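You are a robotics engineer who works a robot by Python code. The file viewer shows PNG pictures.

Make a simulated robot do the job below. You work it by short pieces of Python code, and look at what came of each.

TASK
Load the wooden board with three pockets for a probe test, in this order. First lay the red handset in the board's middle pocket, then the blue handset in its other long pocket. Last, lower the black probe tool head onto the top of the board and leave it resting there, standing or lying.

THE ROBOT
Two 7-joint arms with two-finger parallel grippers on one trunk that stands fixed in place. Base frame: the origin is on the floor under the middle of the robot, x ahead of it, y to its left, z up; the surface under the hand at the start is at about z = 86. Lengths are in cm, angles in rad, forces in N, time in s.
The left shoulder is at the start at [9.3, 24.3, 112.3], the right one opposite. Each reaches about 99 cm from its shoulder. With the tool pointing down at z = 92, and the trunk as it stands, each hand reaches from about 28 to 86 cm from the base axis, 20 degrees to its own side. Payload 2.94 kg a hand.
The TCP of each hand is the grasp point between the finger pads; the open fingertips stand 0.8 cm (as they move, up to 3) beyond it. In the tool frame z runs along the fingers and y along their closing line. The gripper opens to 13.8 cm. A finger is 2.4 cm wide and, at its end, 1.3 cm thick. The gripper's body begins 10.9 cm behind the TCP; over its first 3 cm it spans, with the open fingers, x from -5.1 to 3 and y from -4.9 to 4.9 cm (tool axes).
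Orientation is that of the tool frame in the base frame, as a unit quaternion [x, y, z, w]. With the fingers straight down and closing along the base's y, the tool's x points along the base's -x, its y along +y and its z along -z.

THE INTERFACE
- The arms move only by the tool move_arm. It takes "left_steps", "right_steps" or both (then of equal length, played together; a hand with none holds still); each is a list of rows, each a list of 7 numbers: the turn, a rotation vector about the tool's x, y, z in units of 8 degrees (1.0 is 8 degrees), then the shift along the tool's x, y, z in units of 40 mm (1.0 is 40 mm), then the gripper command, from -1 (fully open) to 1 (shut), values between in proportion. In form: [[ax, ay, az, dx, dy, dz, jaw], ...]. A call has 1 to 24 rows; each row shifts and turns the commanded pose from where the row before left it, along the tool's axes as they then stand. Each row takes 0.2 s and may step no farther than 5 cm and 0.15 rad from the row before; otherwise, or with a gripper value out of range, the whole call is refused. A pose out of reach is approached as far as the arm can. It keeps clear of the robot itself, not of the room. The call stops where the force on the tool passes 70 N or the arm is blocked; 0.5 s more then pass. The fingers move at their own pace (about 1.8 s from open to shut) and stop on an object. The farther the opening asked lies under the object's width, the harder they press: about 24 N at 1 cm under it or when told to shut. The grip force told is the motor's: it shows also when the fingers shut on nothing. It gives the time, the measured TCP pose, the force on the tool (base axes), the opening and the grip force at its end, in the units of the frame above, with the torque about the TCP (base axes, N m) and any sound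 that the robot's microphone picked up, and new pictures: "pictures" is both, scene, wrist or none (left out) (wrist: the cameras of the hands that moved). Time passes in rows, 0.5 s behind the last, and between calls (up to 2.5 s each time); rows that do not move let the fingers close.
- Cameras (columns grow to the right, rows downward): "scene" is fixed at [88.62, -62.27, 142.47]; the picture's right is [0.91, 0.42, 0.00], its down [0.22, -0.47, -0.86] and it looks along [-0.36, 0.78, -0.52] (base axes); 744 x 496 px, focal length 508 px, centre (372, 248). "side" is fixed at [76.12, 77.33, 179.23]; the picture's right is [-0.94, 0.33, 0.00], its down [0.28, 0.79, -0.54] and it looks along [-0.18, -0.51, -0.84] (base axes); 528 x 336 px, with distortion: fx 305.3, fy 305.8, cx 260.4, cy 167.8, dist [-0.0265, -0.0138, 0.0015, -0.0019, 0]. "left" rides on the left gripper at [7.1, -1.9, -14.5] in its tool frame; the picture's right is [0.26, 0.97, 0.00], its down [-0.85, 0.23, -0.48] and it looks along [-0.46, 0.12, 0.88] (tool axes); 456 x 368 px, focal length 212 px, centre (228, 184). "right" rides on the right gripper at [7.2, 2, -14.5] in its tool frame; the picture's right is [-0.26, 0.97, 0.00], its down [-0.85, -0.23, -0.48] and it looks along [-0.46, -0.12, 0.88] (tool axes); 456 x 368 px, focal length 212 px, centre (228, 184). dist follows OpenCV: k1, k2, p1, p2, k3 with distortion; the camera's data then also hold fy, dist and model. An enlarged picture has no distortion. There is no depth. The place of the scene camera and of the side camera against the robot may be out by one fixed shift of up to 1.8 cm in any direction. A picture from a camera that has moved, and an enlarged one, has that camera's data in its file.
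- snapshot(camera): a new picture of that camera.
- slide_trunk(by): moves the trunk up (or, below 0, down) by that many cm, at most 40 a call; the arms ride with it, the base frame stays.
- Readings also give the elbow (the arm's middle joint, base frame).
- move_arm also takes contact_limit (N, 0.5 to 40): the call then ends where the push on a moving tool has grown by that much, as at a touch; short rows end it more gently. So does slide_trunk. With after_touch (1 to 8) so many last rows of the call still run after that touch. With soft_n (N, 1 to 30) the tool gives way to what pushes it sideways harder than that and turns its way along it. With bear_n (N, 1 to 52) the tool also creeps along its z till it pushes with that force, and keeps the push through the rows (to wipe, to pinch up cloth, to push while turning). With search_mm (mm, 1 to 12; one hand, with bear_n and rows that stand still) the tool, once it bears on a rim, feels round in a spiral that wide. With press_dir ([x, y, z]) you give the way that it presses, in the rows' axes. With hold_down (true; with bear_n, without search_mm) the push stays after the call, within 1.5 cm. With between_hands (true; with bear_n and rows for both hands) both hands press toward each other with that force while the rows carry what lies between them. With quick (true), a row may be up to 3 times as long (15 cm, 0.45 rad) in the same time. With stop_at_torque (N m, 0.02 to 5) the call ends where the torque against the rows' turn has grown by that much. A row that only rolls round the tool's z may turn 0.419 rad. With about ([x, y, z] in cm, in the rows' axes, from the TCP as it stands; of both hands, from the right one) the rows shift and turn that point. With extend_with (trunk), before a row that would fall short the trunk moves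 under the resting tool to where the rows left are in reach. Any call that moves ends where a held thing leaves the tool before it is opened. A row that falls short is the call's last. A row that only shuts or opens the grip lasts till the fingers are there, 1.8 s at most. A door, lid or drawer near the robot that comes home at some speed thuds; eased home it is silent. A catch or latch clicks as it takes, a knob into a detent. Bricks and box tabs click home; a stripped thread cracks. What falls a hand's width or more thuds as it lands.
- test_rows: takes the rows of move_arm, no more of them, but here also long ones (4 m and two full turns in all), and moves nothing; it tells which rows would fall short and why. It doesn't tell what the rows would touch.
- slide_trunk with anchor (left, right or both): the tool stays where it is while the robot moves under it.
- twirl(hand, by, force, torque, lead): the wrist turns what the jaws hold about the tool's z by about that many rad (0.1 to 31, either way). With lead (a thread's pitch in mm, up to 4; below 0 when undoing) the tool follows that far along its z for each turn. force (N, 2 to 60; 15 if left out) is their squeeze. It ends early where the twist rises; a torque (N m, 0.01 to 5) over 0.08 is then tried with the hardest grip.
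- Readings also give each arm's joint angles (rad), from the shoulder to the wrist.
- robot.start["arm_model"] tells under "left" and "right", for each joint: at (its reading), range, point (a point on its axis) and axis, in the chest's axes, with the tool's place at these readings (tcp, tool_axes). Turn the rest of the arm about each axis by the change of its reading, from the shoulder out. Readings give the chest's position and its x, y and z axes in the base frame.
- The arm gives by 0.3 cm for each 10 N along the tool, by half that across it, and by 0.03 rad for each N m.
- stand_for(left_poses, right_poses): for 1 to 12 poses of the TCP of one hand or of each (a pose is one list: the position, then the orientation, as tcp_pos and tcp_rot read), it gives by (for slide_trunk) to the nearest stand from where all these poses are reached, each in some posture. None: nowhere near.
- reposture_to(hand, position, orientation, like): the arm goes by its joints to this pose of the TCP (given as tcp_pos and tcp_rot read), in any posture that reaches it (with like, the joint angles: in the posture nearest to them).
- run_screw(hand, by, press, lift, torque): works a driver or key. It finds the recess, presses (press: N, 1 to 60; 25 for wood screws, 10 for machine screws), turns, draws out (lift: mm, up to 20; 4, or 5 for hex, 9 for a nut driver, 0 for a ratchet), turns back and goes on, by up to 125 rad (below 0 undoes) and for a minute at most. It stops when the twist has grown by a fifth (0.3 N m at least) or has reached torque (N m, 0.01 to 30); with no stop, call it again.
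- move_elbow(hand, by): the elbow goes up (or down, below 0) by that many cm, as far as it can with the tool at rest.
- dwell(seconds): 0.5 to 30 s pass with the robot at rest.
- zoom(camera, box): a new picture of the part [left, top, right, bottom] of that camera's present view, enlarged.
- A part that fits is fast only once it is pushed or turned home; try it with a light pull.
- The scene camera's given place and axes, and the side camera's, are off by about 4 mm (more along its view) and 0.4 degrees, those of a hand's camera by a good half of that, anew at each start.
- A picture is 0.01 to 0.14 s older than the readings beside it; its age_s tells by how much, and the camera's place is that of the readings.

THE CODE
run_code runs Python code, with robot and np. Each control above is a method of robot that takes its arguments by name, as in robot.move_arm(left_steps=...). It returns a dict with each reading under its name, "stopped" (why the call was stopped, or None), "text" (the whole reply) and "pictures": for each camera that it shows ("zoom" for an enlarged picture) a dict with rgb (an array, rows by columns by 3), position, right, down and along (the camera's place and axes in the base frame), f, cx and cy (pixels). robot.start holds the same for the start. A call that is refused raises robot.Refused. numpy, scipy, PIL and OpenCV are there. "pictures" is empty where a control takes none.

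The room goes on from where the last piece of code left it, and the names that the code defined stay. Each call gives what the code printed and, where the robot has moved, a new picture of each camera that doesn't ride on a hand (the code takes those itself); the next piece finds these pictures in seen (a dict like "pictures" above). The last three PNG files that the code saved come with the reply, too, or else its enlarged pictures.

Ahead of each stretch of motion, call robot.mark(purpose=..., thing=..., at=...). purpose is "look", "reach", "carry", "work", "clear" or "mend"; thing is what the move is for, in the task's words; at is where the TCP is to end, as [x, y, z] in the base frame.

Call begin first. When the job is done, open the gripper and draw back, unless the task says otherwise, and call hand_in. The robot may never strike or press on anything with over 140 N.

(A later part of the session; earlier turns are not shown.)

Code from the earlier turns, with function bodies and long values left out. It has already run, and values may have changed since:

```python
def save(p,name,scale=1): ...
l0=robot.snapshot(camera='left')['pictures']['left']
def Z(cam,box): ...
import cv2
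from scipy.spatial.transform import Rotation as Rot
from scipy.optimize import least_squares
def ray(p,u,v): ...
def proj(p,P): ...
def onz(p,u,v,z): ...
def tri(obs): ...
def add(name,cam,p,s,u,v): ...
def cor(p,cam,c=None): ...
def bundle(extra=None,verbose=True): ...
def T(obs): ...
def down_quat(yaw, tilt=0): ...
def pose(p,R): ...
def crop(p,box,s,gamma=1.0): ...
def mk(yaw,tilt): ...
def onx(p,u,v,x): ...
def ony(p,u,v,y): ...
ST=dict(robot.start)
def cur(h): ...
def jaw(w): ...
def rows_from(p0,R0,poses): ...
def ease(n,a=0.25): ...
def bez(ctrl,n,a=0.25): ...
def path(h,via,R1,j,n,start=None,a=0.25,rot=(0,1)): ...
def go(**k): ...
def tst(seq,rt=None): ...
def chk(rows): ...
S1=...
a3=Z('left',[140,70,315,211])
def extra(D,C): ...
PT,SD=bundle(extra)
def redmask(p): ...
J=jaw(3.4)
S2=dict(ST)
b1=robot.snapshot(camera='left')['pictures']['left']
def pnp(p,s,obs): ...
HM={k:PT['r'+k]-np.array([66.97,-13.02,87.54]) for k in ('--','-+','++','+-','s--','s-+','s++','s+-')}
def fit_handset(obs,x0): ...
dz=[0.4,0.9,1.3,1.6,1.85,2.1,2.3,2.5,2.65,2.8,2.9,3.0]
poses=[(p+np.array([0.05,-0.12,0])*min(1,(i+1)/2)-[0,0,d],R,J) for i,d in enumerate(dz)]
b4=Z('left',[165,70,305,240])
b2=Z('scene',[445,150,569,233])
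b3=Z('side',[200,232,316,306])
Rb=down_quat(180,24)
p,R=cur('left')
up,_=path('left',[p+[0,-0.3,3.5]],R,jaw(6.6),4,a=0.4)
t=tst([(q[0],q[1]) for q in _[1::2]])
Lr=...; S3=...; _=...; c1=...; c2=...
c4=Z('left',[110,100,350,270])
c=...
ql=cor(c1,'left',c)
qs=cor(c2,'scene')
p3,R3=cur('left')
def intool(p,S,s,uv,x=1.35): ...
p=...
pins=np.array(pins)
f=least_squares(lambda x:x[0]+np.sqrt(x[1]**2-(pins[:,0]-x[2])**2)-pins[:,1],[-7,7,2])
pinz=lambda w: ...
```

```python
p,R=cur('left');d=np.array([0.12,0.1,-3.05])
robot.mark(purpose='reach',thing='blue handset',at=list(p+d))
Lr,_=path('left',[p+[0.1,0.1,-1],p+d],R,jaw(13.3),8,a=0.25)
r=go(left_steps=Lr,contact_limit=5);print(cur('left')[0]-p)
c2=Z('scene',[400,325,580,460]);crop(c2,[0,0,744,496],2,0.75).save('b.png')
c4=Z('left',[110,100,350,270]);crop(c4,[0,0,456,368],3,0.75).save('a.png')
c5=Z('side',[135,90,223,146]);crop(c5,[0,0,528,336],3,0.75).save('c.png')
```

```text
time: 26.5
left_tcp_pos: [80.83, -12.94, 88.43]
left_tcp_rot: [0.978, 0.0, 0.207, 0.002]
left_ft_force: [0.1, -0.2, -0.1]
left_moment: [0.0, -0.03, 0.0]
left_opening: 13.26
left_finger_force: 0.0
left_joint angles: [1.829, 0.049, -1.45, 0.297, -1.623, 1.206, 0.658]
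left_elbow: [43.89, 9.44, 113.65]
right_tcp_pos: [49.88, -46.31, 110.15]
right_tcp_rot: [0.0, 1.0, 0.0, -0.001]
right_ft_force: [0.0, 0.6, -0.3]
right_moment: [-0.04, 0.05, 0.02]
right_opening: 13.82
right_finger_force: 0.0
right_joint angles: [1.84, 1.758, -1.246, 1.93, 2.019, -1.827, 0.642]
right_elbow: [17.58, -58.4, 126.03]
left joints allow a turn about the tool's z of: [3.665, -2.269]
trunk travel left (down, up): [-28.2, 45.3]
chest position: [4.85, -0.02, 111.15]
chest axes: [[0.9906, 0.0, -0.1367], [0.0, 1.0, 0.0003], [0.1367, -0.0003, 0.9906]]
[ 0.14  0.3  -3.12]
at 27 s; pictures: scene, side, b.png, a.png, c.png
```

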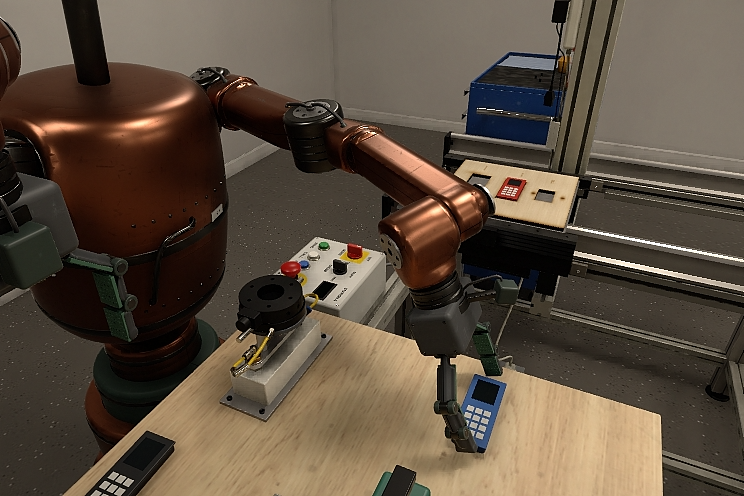

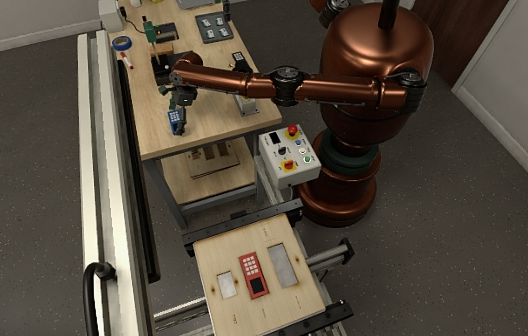

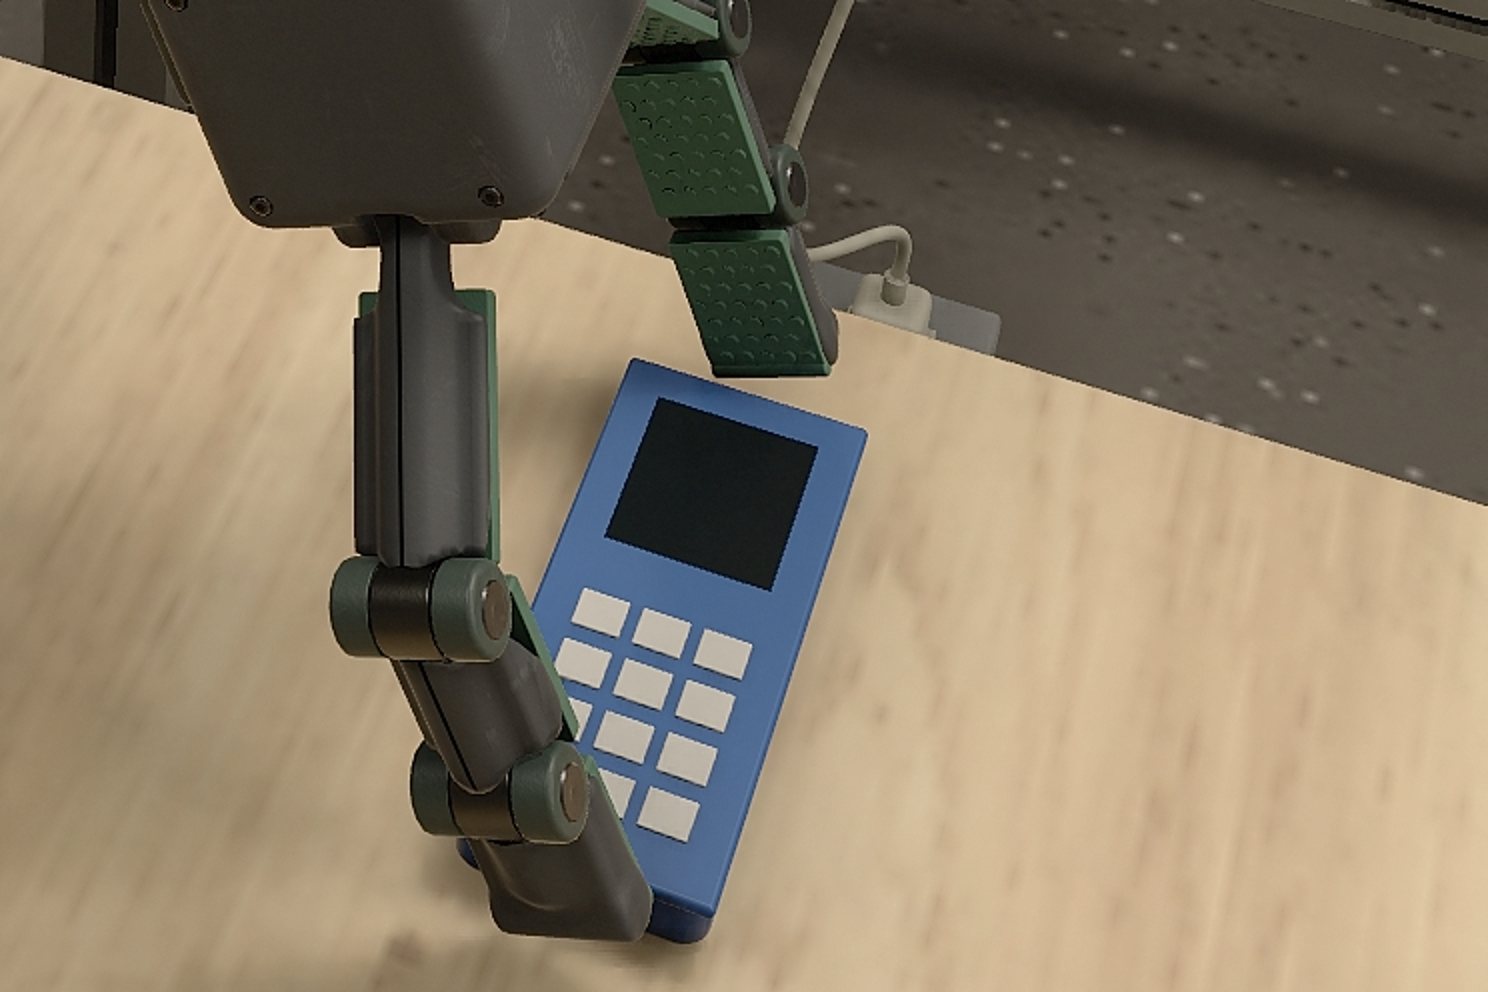

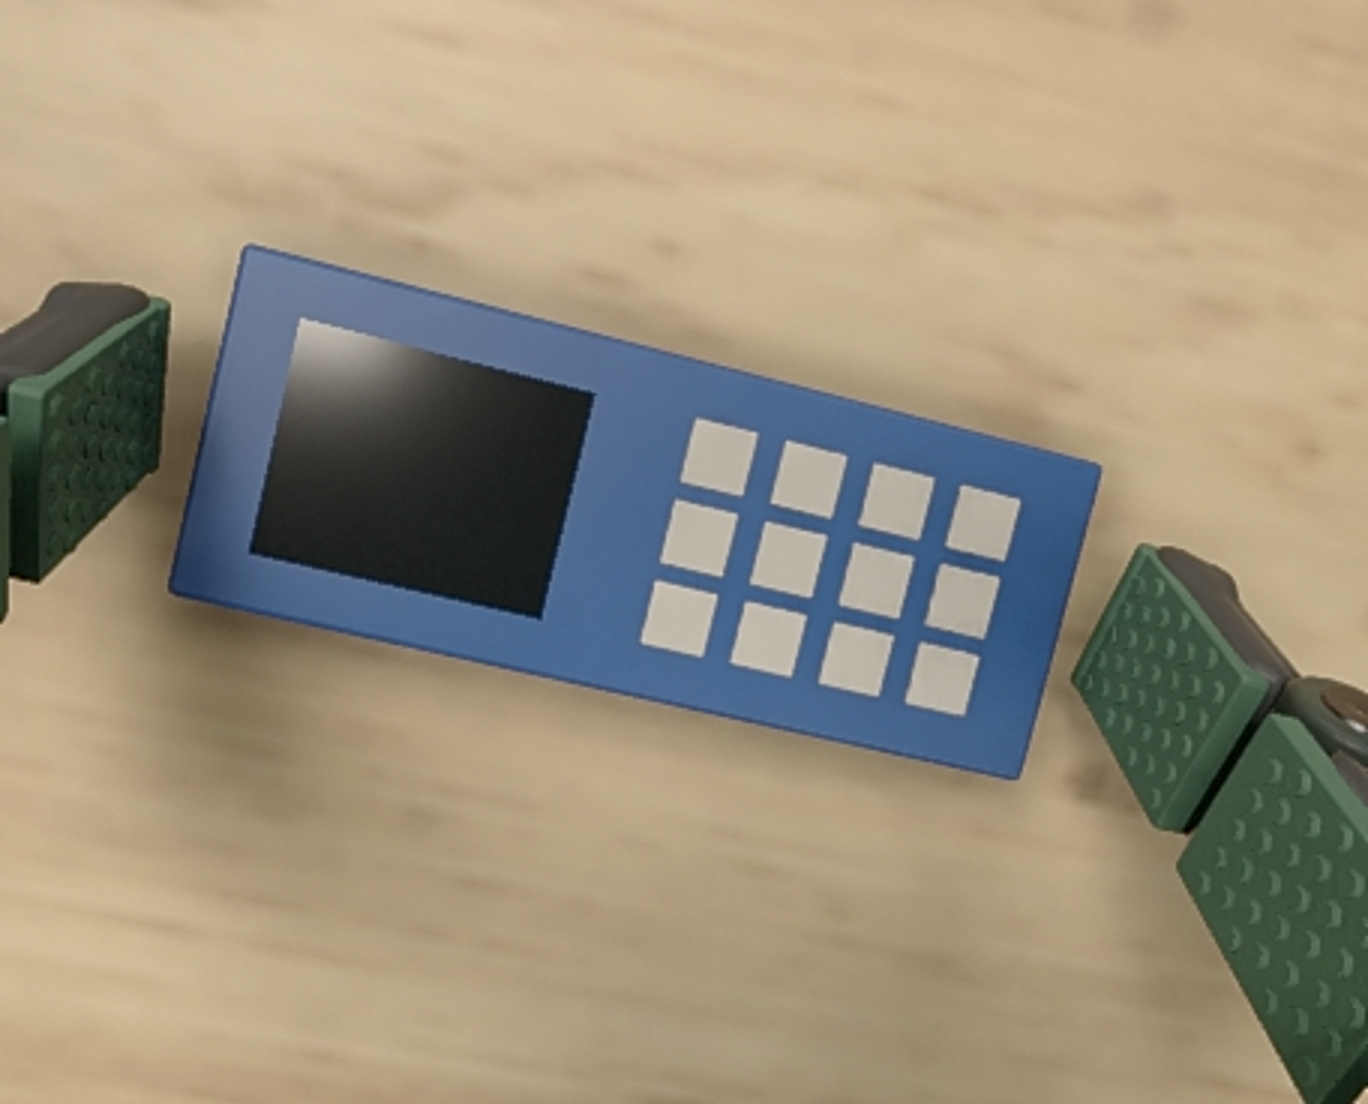

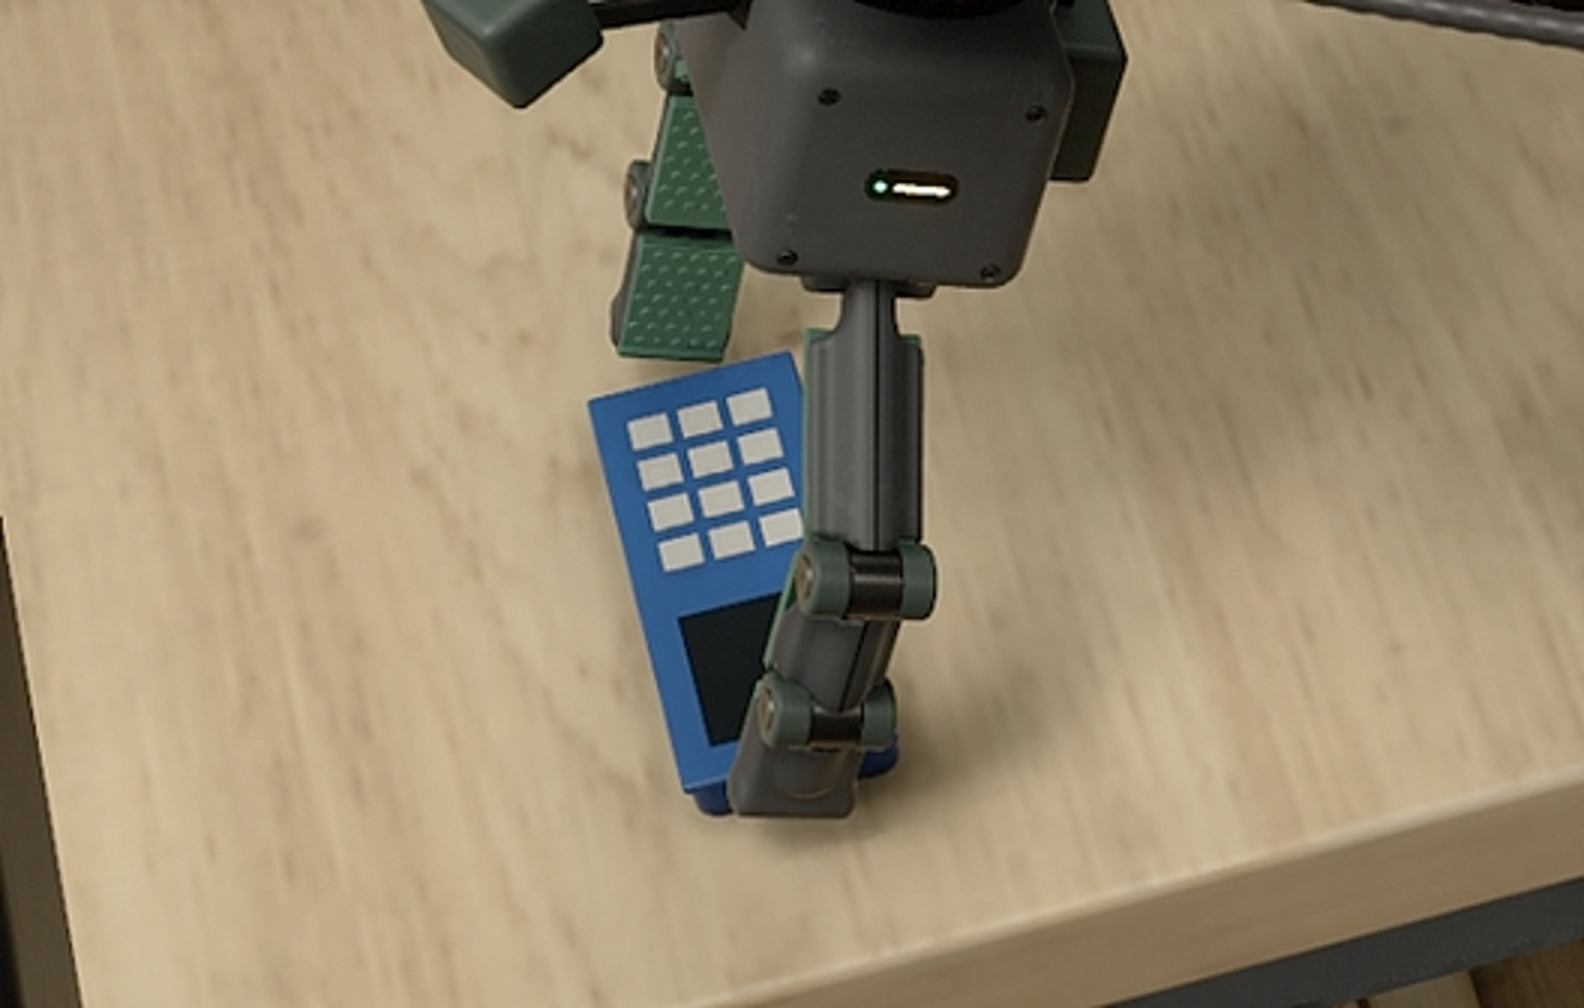

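```python
c=pnp(c4,3,[('b++',(245,241)),('b+-',(1104,465)),('b--',(1020,781)),('b-+',(166,593)),('bs++',(301,317)),('bs+-',(596,394)),('bs--',(542,620)),('bs-+',(249,552))])
ql=cor(c4,'left',c);qs=cor(c2,'scene');qd=cor(c5,'side')
A=tri([(ql,158/3,468/3),(qs,714/2,377/2)]);B=tri([(ql,1072/3,680/3),(qd,723/3,361/3)]);print(A,B)
J=jaw(11.0)
if max(A[0][2],B[0][2])<87.2 and min(A[0][2],B[0][2])>86.7:
    go(left_steps=[[0,0,0,0,0,0,J]]*2)
c1=robot.snapshot(camera='left')['pictures']['left']
c2=Z('scene',[400,325,580,460]);crop(c2,[0,0,744,496],2,0.75).save('b.png')
c4=Z('left',[110,100,350,270]);crop(c4,[0,0,456,368],3,0.75).save('a.png')
```

```text
pnp [-0.05 -0.06 -0.02] [-0.25  0.2  -0.02] rms 0.6473634971819154
(array([80.15, -6.3 , 87.03]), [0.004942795410598895, 0.004942795410569764]) (array([ 80.2 , -19.76,  86.95]), [0.00447892453377735, 0.004478924533809709])
time: 27.5
left_tcp_pos: [80.87, -13.14, 88.45]
left_tcp_rot: [0.979, 0.0, 0.206, 0.002]
left_ft_force: [-0.1, 0.0, 1.3]
left_mean force: [-0.11, 0.09, 0.76]
left_moment: [0.01, 0.0, 0.0]
left_opening: 12.28
left_finger_force: 24.1
left_joint angles: [1.829, 0.045, -1.449, 0.295, -1.621, 1.208, 0.658]
left_elbow: [44.01, 9.44, 113.9]
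right_tcp_pos: [49.87, -46.32, 110.15]
right_tcp_rot: [0.0, 1.0, 0.0, -0.001]
right_ft_force: [-0.6, -0.7, -0.5]
right_mean force: [-0.14, -0.25, 0.12]
right_moment: [-0.01, 0.01, 0.01]
right_opening: 13.82
right_finger_force: 0.0
right_joint angles: [1.84, 1.758, -1.246, 1.93, 2.019, -1.827, 0.642]
right_elbow: [17.58, -58.4, 126.03]
left joints allow a turn about the tool's z of: [3.665, -2.269]
trunk travel left (down, up): [-28.2, 45.3]
chest position: [4.84, -0.03, 111.15]
chest axes: [[0.9906, 0.0001, -0.1366], [0.0, 1.0, 0.0005], [0.1366, -0.0004, 0.9906]]
at 28 s; pictures: scene, side, b.png, a.png
```

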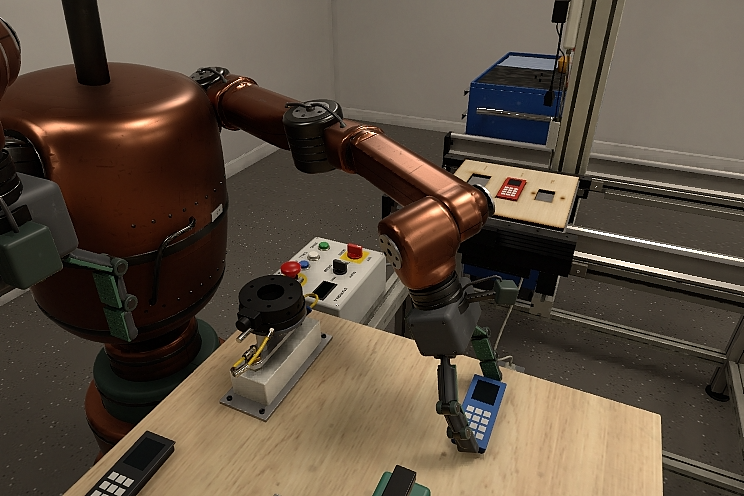

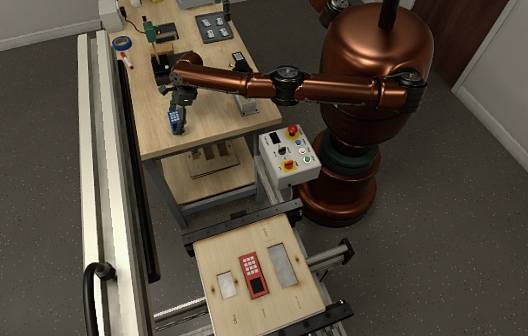

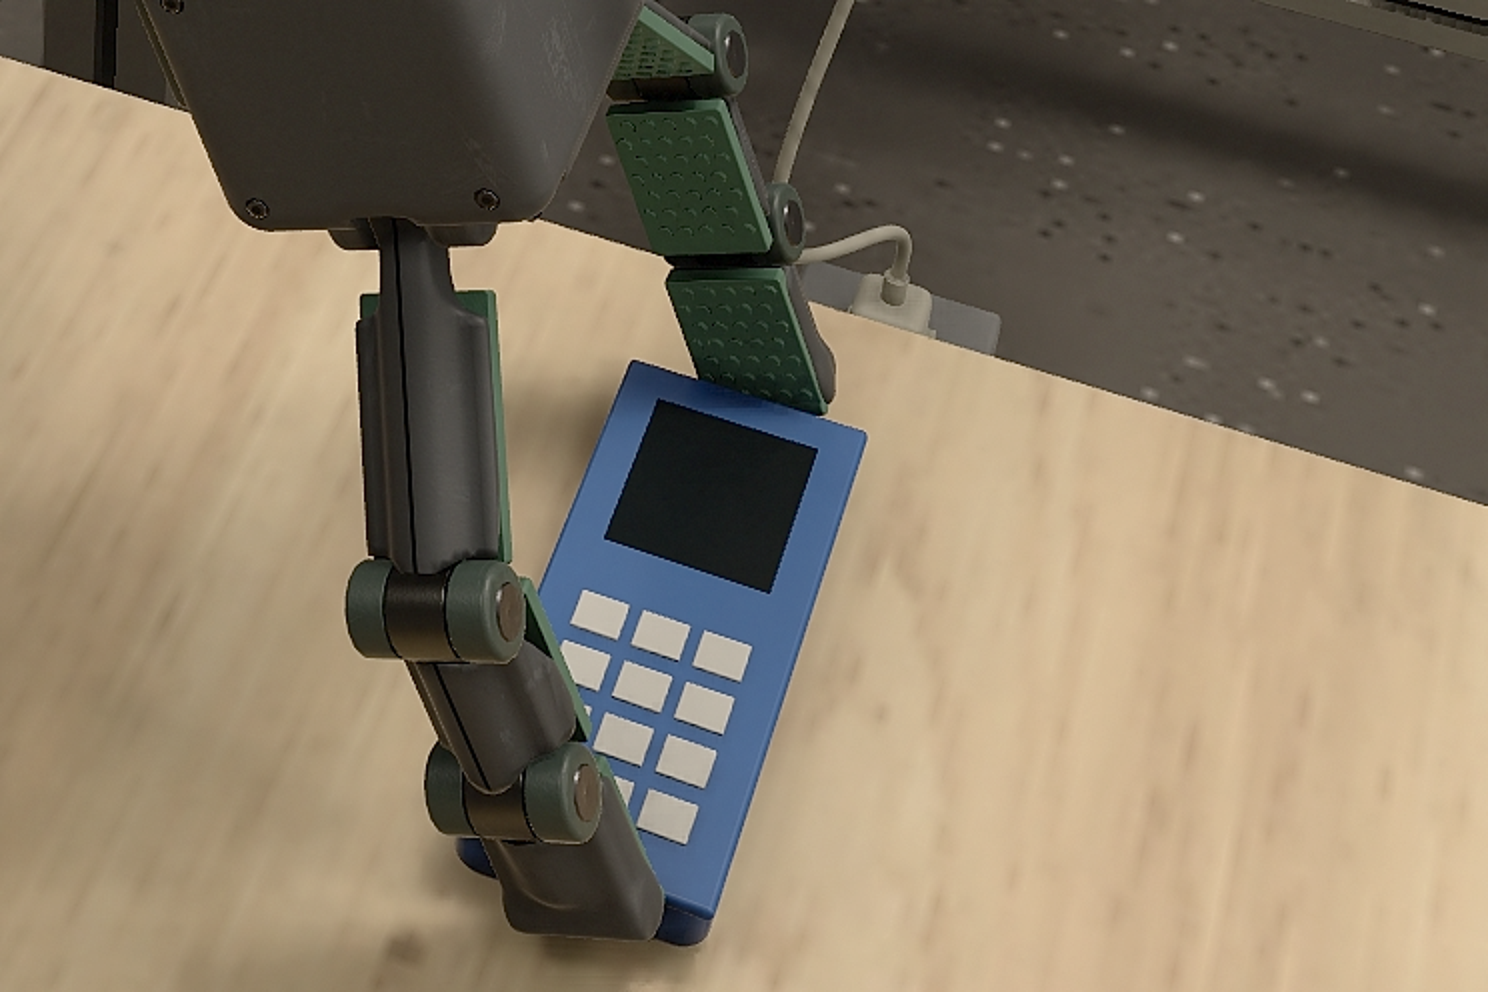

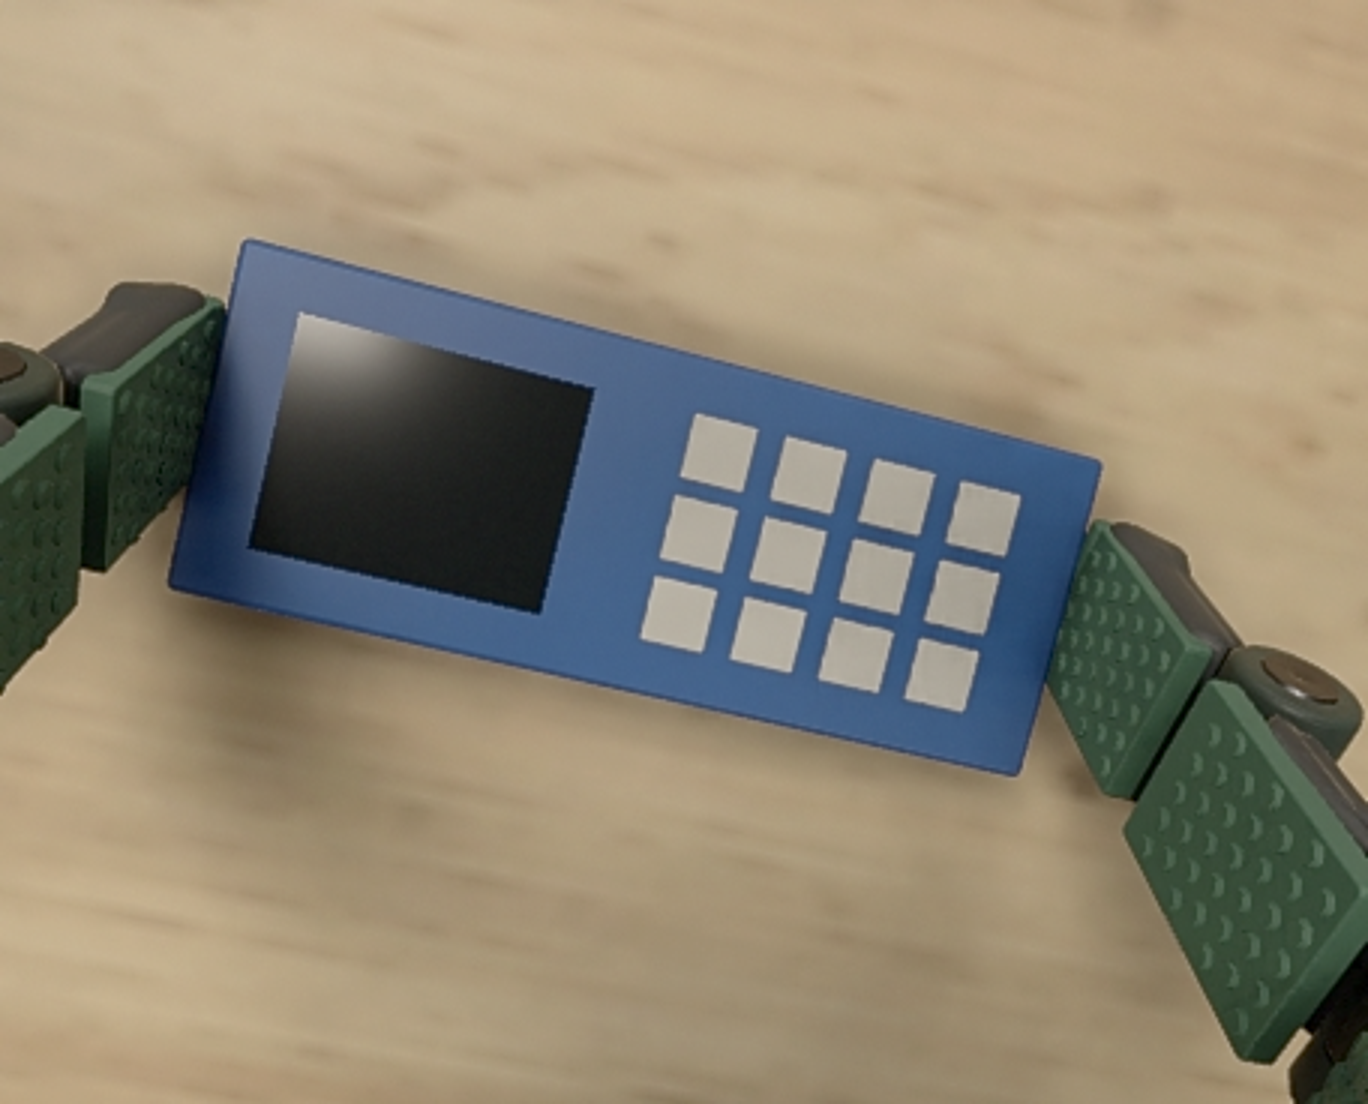

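```python
def bluemask(p):
    a=p['rgb'].astype(float);return (a[...,2]>1.3*a[...,0])&(a[...,2]>40)
p,R=cur('left')
robot.mark(purpose='carry',thing='blue handset',at=[61.75,54.85,91.6])
Lr,_=path('left',[p+[0,0,2],p+[-0.8,0.8,4]],R,J,5,a=0.4)
r=go(left_steps=Lr,pictures='wrist')
m0=bluemask(c1)[110:240,130:320];m1=bluemask(r['pictures']['left'])[110:240,130:320];iou=(m0&m1).sum()/(m0|m1).sum();print('iou',iou)
if iou>0.88 and r['stopped'] is None:
    Lr,_=path('left',[[75,-3,99],[62,45,101],[61.75,54.85,98],[61.75,54.85,94.0]],R,J,24);chk(Lr)
    t=robot.test_rows(left_steps=Lr)['text'];print(t)
    if t.startswith('every'): go(left_steps=Lr)
S4=dict(ST)
b4=Z('left',[90,30,370,256]);save(b4,'a.png',3)
b2=Z('scene',[425,140,549,223]);save(b2,'b.png',2)
b3=Z('side',[215,228,331,302]);save(b3,'c.png',2.5)
```

```text
time: 29.1
left_tcp_pos: [80.19, -12.27, 92.43]
left_tcp_rot: [0.978, 0.0, 0.207, 0.001]
left_ft_force: [-0.1, -0.1, -0.2]
left_moment: [0.02, 0.02, -0.03]
left_opening: 12.28
left_finger_force: 23.6
left_joint angles: [1.874, 0.14, -1.447, 0.447, -1.616, 1.26, 0.723]
left_elbow: [45.02, 12.05, 116.67]
right_tcp_pos: [49.96, -46.2, 110.17]
right_tcp_rot: [0.0, 1.0, 0.0, -0.002]
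right_ft_force: [-0.4, 0.1, -0.3]
right_moment: [0.01, -0.05, -0.01]
right_opening: 13.82
right_finger_force: 0.0
right_joint angles: [1.84, 1.758, -1.246, 1.93, 2.019, -1.827, 0.642]
right_elbow: [17.58, -58.4, 126.03]
left joints allow a turn about the tool's z of: [3.665, -2.269]
trunk travel left (down, up): [-28.2, 45.3]
chest position: [4.86, -0.02, 111.15]
chest axes: [[0.9906, 0.0, -0.1367], [0.0, 1.0, 0.0004], [0.1367, -0.0004, 0.9906]]
iou 0.9811009174311927
max step cm 4.0 rad 0.0
every row is in reach
time: 34.4
left_tcp_pos: [61.41, 54.91, 94.07]
left_tcp_rot: [0.978, 0.0, 0.207, 0.002]
left_ft_force: [-0.2, -0.2, -0.5]
left_moment: [0.01, 0.02, 0.01]
left_opening: 12.28
left_finger_force: 23.8
left_joint angles: [1.422, 1.787, -1.419, 1.531, -1.307, 1.007, 0.051]
left_elbow: [16.82, 60.24, 121.92]
right_tcp_pos: [49.98, -46.12, 110.13]
right_tcp_rot: [0.0, 1.0, 0.0, -0.001]
right_ft_force: [0.3, 0.1, 0.1]
right_moment: [-0.02, 0.02, -0.03]
right_opening: 13.82
right_finger_force: 0.1
right_joint angles: [1.84, 1.758, -1.246, 1.93, 2.019, -1.827, 0.644]
right_elbow: [17.58, -58.4, 126.03]
left joints allow a turn about the tool's z of: [2.967, -2.967]
trunk travel left (down, up): [-28.2, 45.3]
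chest position: [4.86, 0.08, 111.15]
chest axes: [[0.9906, 0.0, -0.1365], [0.0, 1.0, 0.0], [0.1365, 0.0001, 0.9906]]
at 34 s; pictures: scene, side, a.png, b.png, c.png
```

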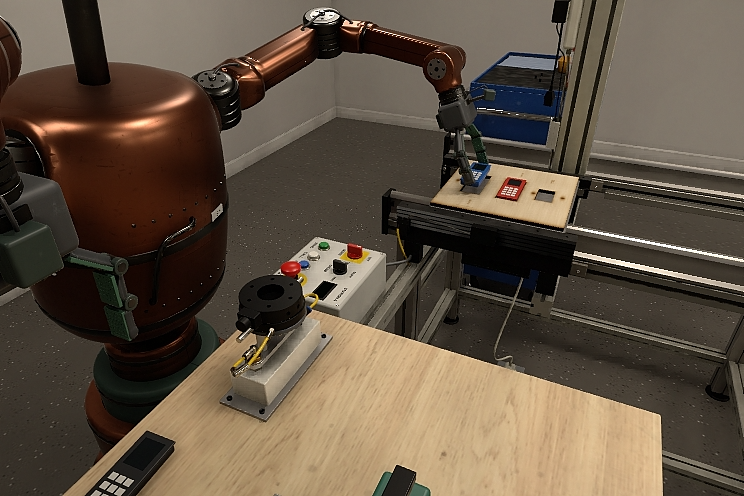

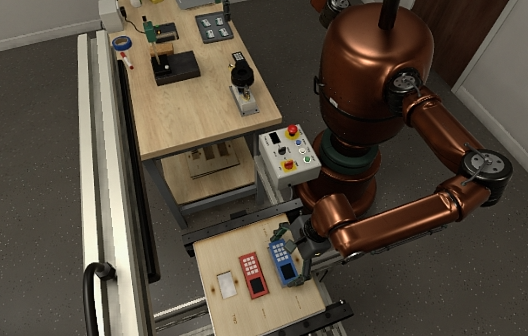

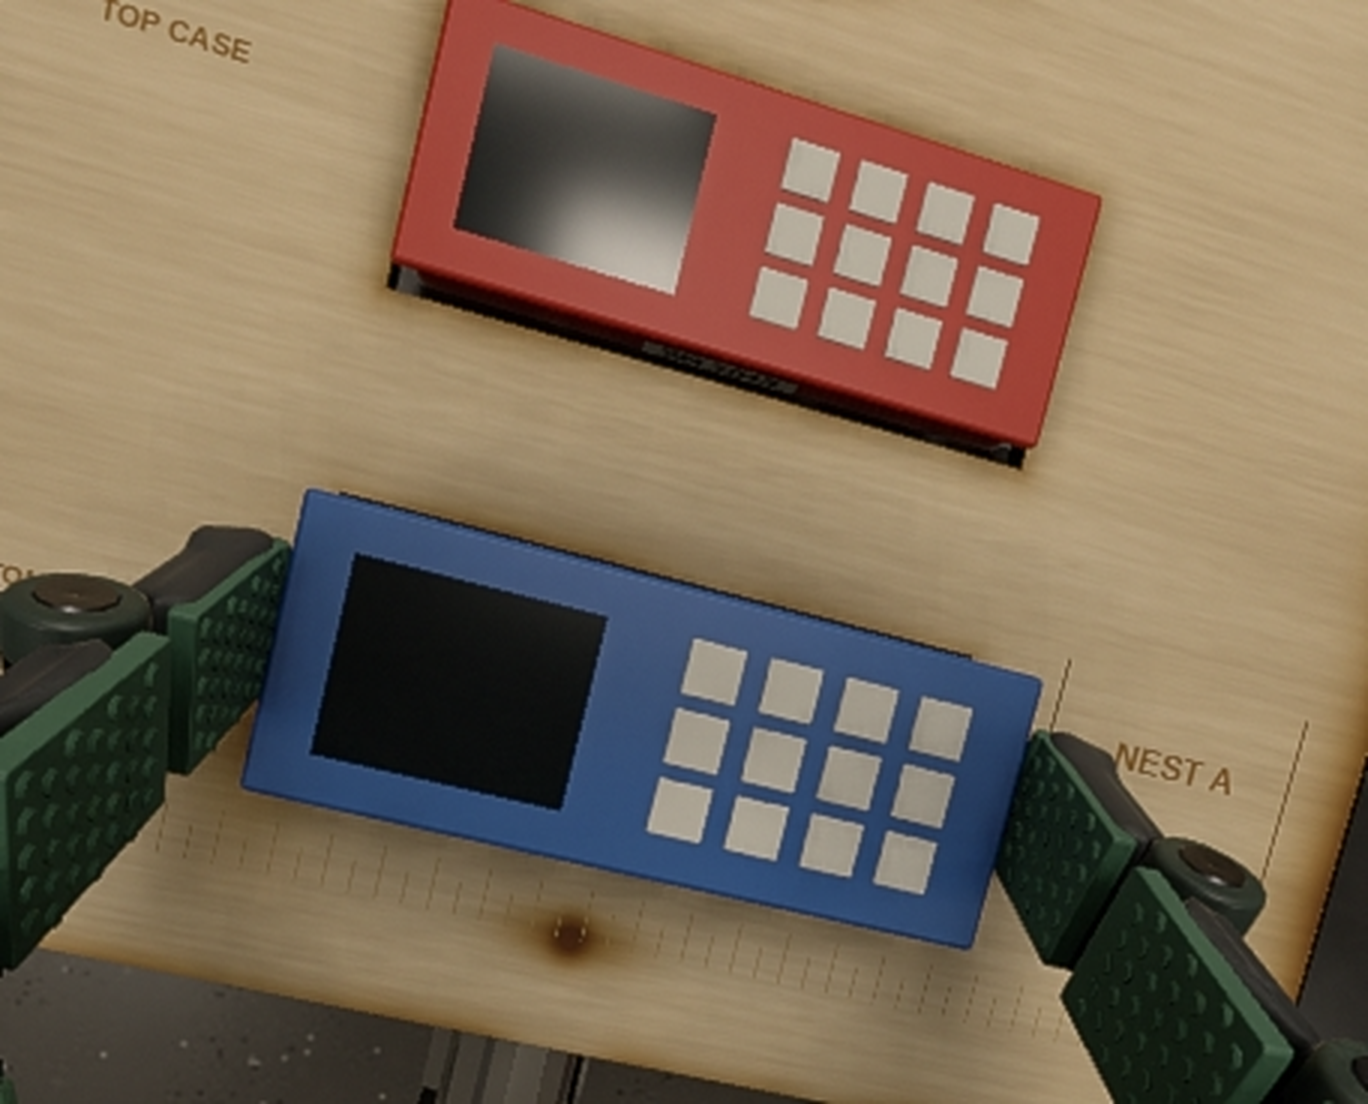

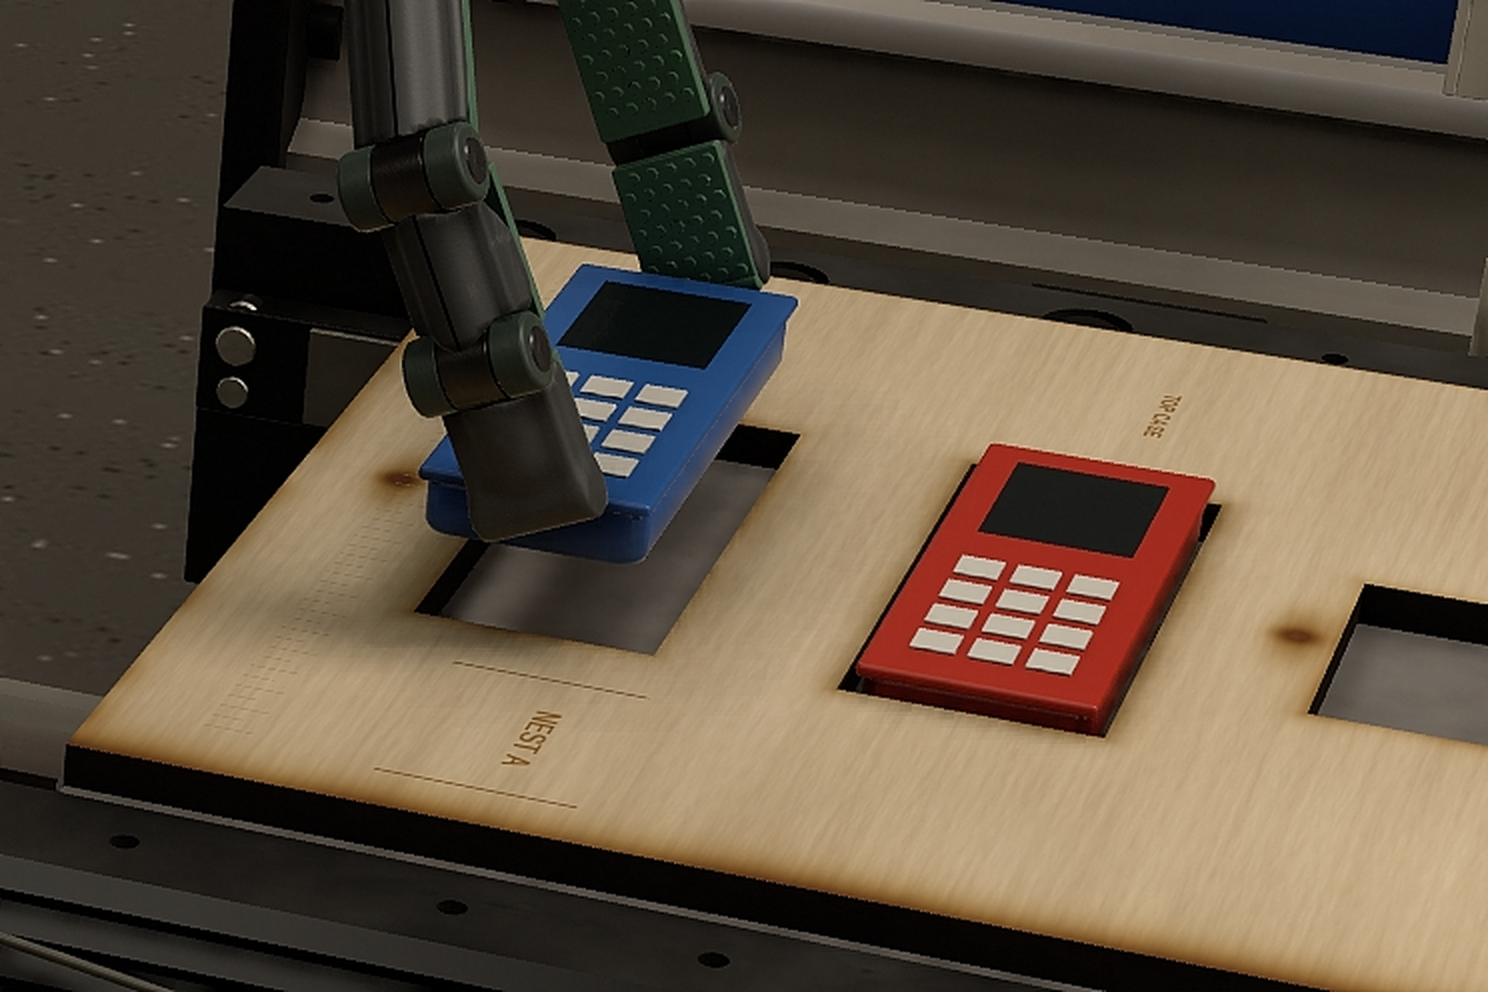

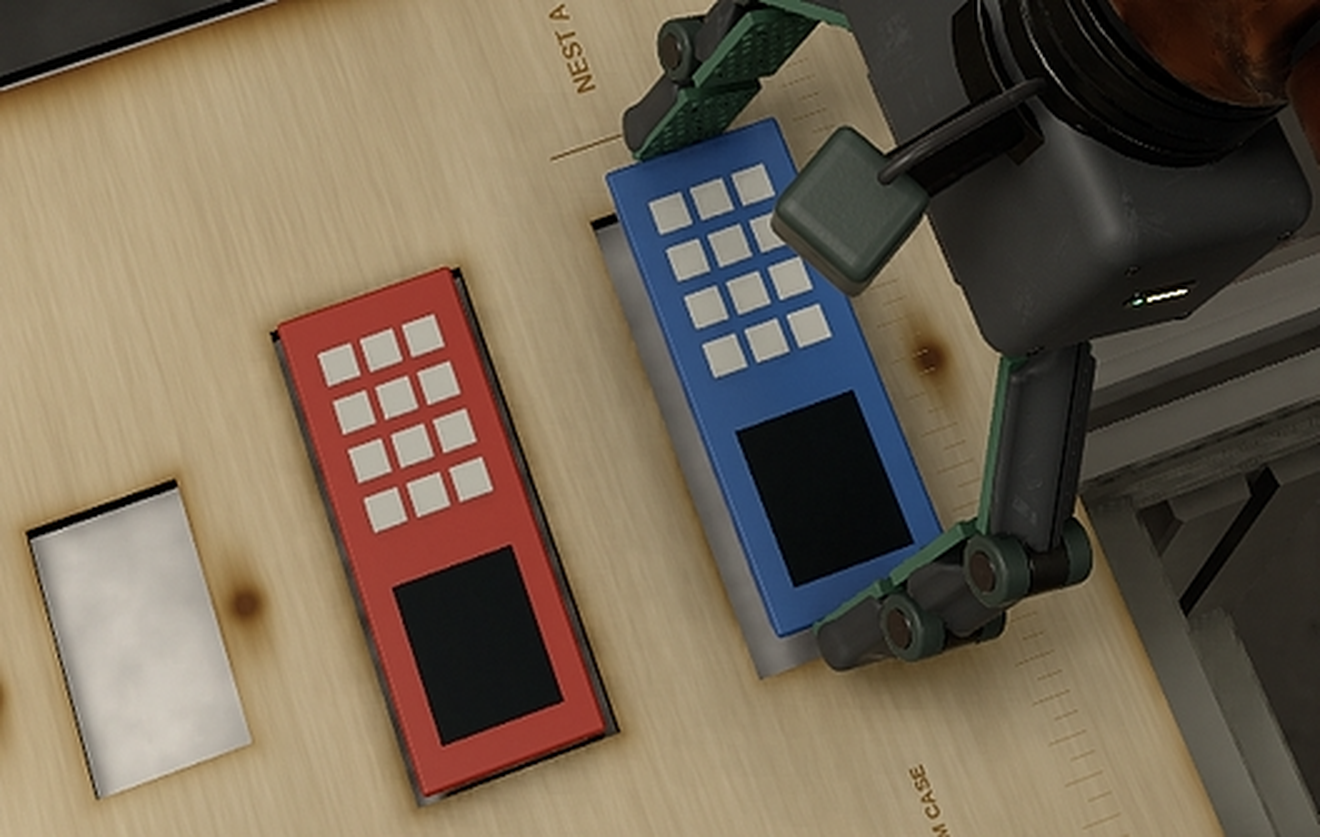

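```python
qs=cor(b2,'scene');qd=cor(b3,'side')
PT['k3']=onz(qd,929/2.5,358/2.5,90);PT['ln3']=onz(qs,577/2,807/2,90)
c=pnp(b4,3,[('m-+',(386,288)),('m--',(1021,470)),('n++',(341,491)),('n+-',(972,655)),('ln2',(1071,659)),('ln3',(1307,721)),('k3',(570,935))])
ql=cor(b4,'left',c)
oL=[('++',ql,3,(307,487)),('+-',ql,3,(1044,679)),('--',ql,3,(972,950)),('-+',ql,3,(239,788)),('s++',ql,3,(355,552)),('s+-',ql,3,(608,618)),('s--',ql,3,(561,811)),('s-+',ql,3,(310,754))]
oF=[('++',qs,2,(801,298)),('+-',qs,2,(647,511)),('--',qs,2,(417,473)),('-+',qs,2,(580,263)),('s++',qs,2,(752,303)),('s+-',qs,2,(704,369)),('s--',qs,2,(557,345)),('s-+',qs,2,(607,281)),
    ('++',qd,2.5,(779,639)),('+-',qd,2.5,(604,175)),('--',qd,2.5,(775,116)),('s++',qd,2.5,(794,587)),('s+-',qd,2.5,(735,432)),('s--',qd,2.5,(853,390)),('s-+',qd,2.5,(915,543))]
for o in (oL,oF,oL+oF): x=fit_handset(o,[61.6,55,93.1])
NC=np.mean([PT['n'+k] for k in('--','+-','-+','++')],0);print('pocket',NC,'shift',NC-x[:3])
print('pocket yaw',np.degrees(np.arctan2(-(PT['n-+']+PT['n++']-PT['n--']-PT['n+-'])[0],24.8)),'model yaw',np.degrees(np.arctan2(-(HM['-+']+HM['++']-HM['--']-HM['+-'])[0],24.6)))
print('red:');xr=fit_handset([('s-+',qs,2,(1017,463)),('s++',qs,2,(1169,487)),('s+-',qs,2,(1134,557)),('s--',qs,2,(978,531)),('--',qs,2,(854,669)),('+-',qs,2,(1096,711)),('s--',qd,2.5,(512,544)),('s+-',qd,2.5,(392,587)),('s++',qd,2.5,(442,746)),('s-+',qd,2.5,(564,702)),('--',qd,2.5,(449,266)),('+-',qd,2.5,(276,325))],[70.6,55,90.6])
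```

```text
pnp [-0.09 -0.22 -0.11] [-0.21  0.31  0.02] rms 0.460865452771112
handset [61.47 54.85 93.23] rot deg [ 0.23 -0.04  0.02] rms 0.22972223463576166
handset [61.47 54.87 93.25] rot deg [ 0.19 -0.32 -0.19] rms 0.40943062898663884
handset [61.47 54.86 93.25] rot deg [ 0.18 -0.25 -0.1 ] rms 0.4010390371555409
pocket [61.75 55.03 90.  ] shift [ 0.28  0.17 -3.25]
pocket yaw 0.06272316419799763 model yaw 0.10680470263354522
red:
handset [70.65 55.01 90.64] rot deg [-0.   -0.42 -0.16] rms 0.38687254761562495
at 34 s; pictures: none, as the robot has not moved
```

```python
p,R=cur('left')
poses=[(p+np.array([0.28,0.17,0])*min(1,(i+1)/3)-[0,0,d],R,J) for i,d in enumerate([0.3,0.75,1.15,1.35])]
r=go(left_steps=rows_from(p,R,poses));print(cur('left')[0]-p)
b4n=Z('left',[90,30,370,256]);save(b4n,'a.png',3)
b2n=Z('scene',[425,140,549,223]);save(b2n,'b.png',2)
b3n=Z('side',[215,228,331,302]);save(b3n,'c.png',2.5)
def track(A,B,uv,s,w=7,sr=45):
    u,v=uv[0]/s,uv[1]/s;iu,iv=int(round(u)),int(round(v))
    t=A['rgb'][iv-w:iv+w+1,iu-w:iu+w+1];x0,y0=max(0,iu-sr-w),max(0,iv-sr-w);S=B['rgb'][y0:iv+sr+w+1,x0:iu+sr+w+1]
    m=cv2.matchTemplate(S,t,cv2.TM_SQDIFF);y,x=np.unravel_index(m.argmin(),m.shape)
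    sub=lambda a,b,c:0.5*(a-c)/(a-2*b+c)
    dx=sub(*m[y,x-1:x+2]);dy=sub(*m[y-1:y+2,x])
    return ((u+x0+x+dx+w-iu)*s,(v+y0+y+dy+w-iv)*s)
def refit(bs,bd,z,sr=45):
    o=[(k,q,s,track(b2 if s==2 else b3,bs if s==2 else bd,uv,s,sr=sr)) for k,q,s,uv in oF if k[0]=='s']
    return fit_handset(o,[61.7,55,z])
x2=refit(b2n,b3n,92);print('shift',NC-x2[:3])
```

```text
time: 35.6
left_tcp_pos: [61.87, 55.11, 92.82]
left_tcp_rot: [0.978, 0.001, 0.207, 0.001]
left_ft_force: [0.3, 0.3, -1.4]
left_moment: [0.0, -0.02, -0.01]
left_opening: 12.28
left_finger_force: 23.9
left_joint angles: [1.51, 1.777, -1.55, 1.524, -1.293, 0.963, 0.042]
left_elbow: [17.38, 59.37, 121.79]
right_tcp_pos: [49.99, -46.12, 110.14]
right_tcp_rot: [0.0, 1.0, 0.0, -0.001]
right_ft_force: [-0.4, 0.2, 0.8]
right_moment: [-0.01, 0.01, 0.01]
right_opening: 13.82
right_finger_force: 0.0
right_joint angles: [1.843, 1.758, -1.244, 1.929, 2.021, -1.831, 0.644]
right_elbow: [17.76, -58.32, 125.69]
left joints allow a turn about the tool's z of: [2.967, -2.967]
trunk travel left (down, up): [-28.2, 45.3]
chest position: [4.95, 0.03, 111.08]
chest axes: [[0.9905, 0.0, -0.1376], [0.0, 1.0, -0.0001], [0.1376, 0.0001, 0.9905]]
[ 0.46  0.2  -1.25]
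handset [61.79 55.08 91.87] rot deg [ 0.2  -0.37 -0.08] rms 0.23988513991182697
shift [-0.04 -0.05 -1.88]
at 36 s; pictures: scene, side, a.png, b.png, c.png
```

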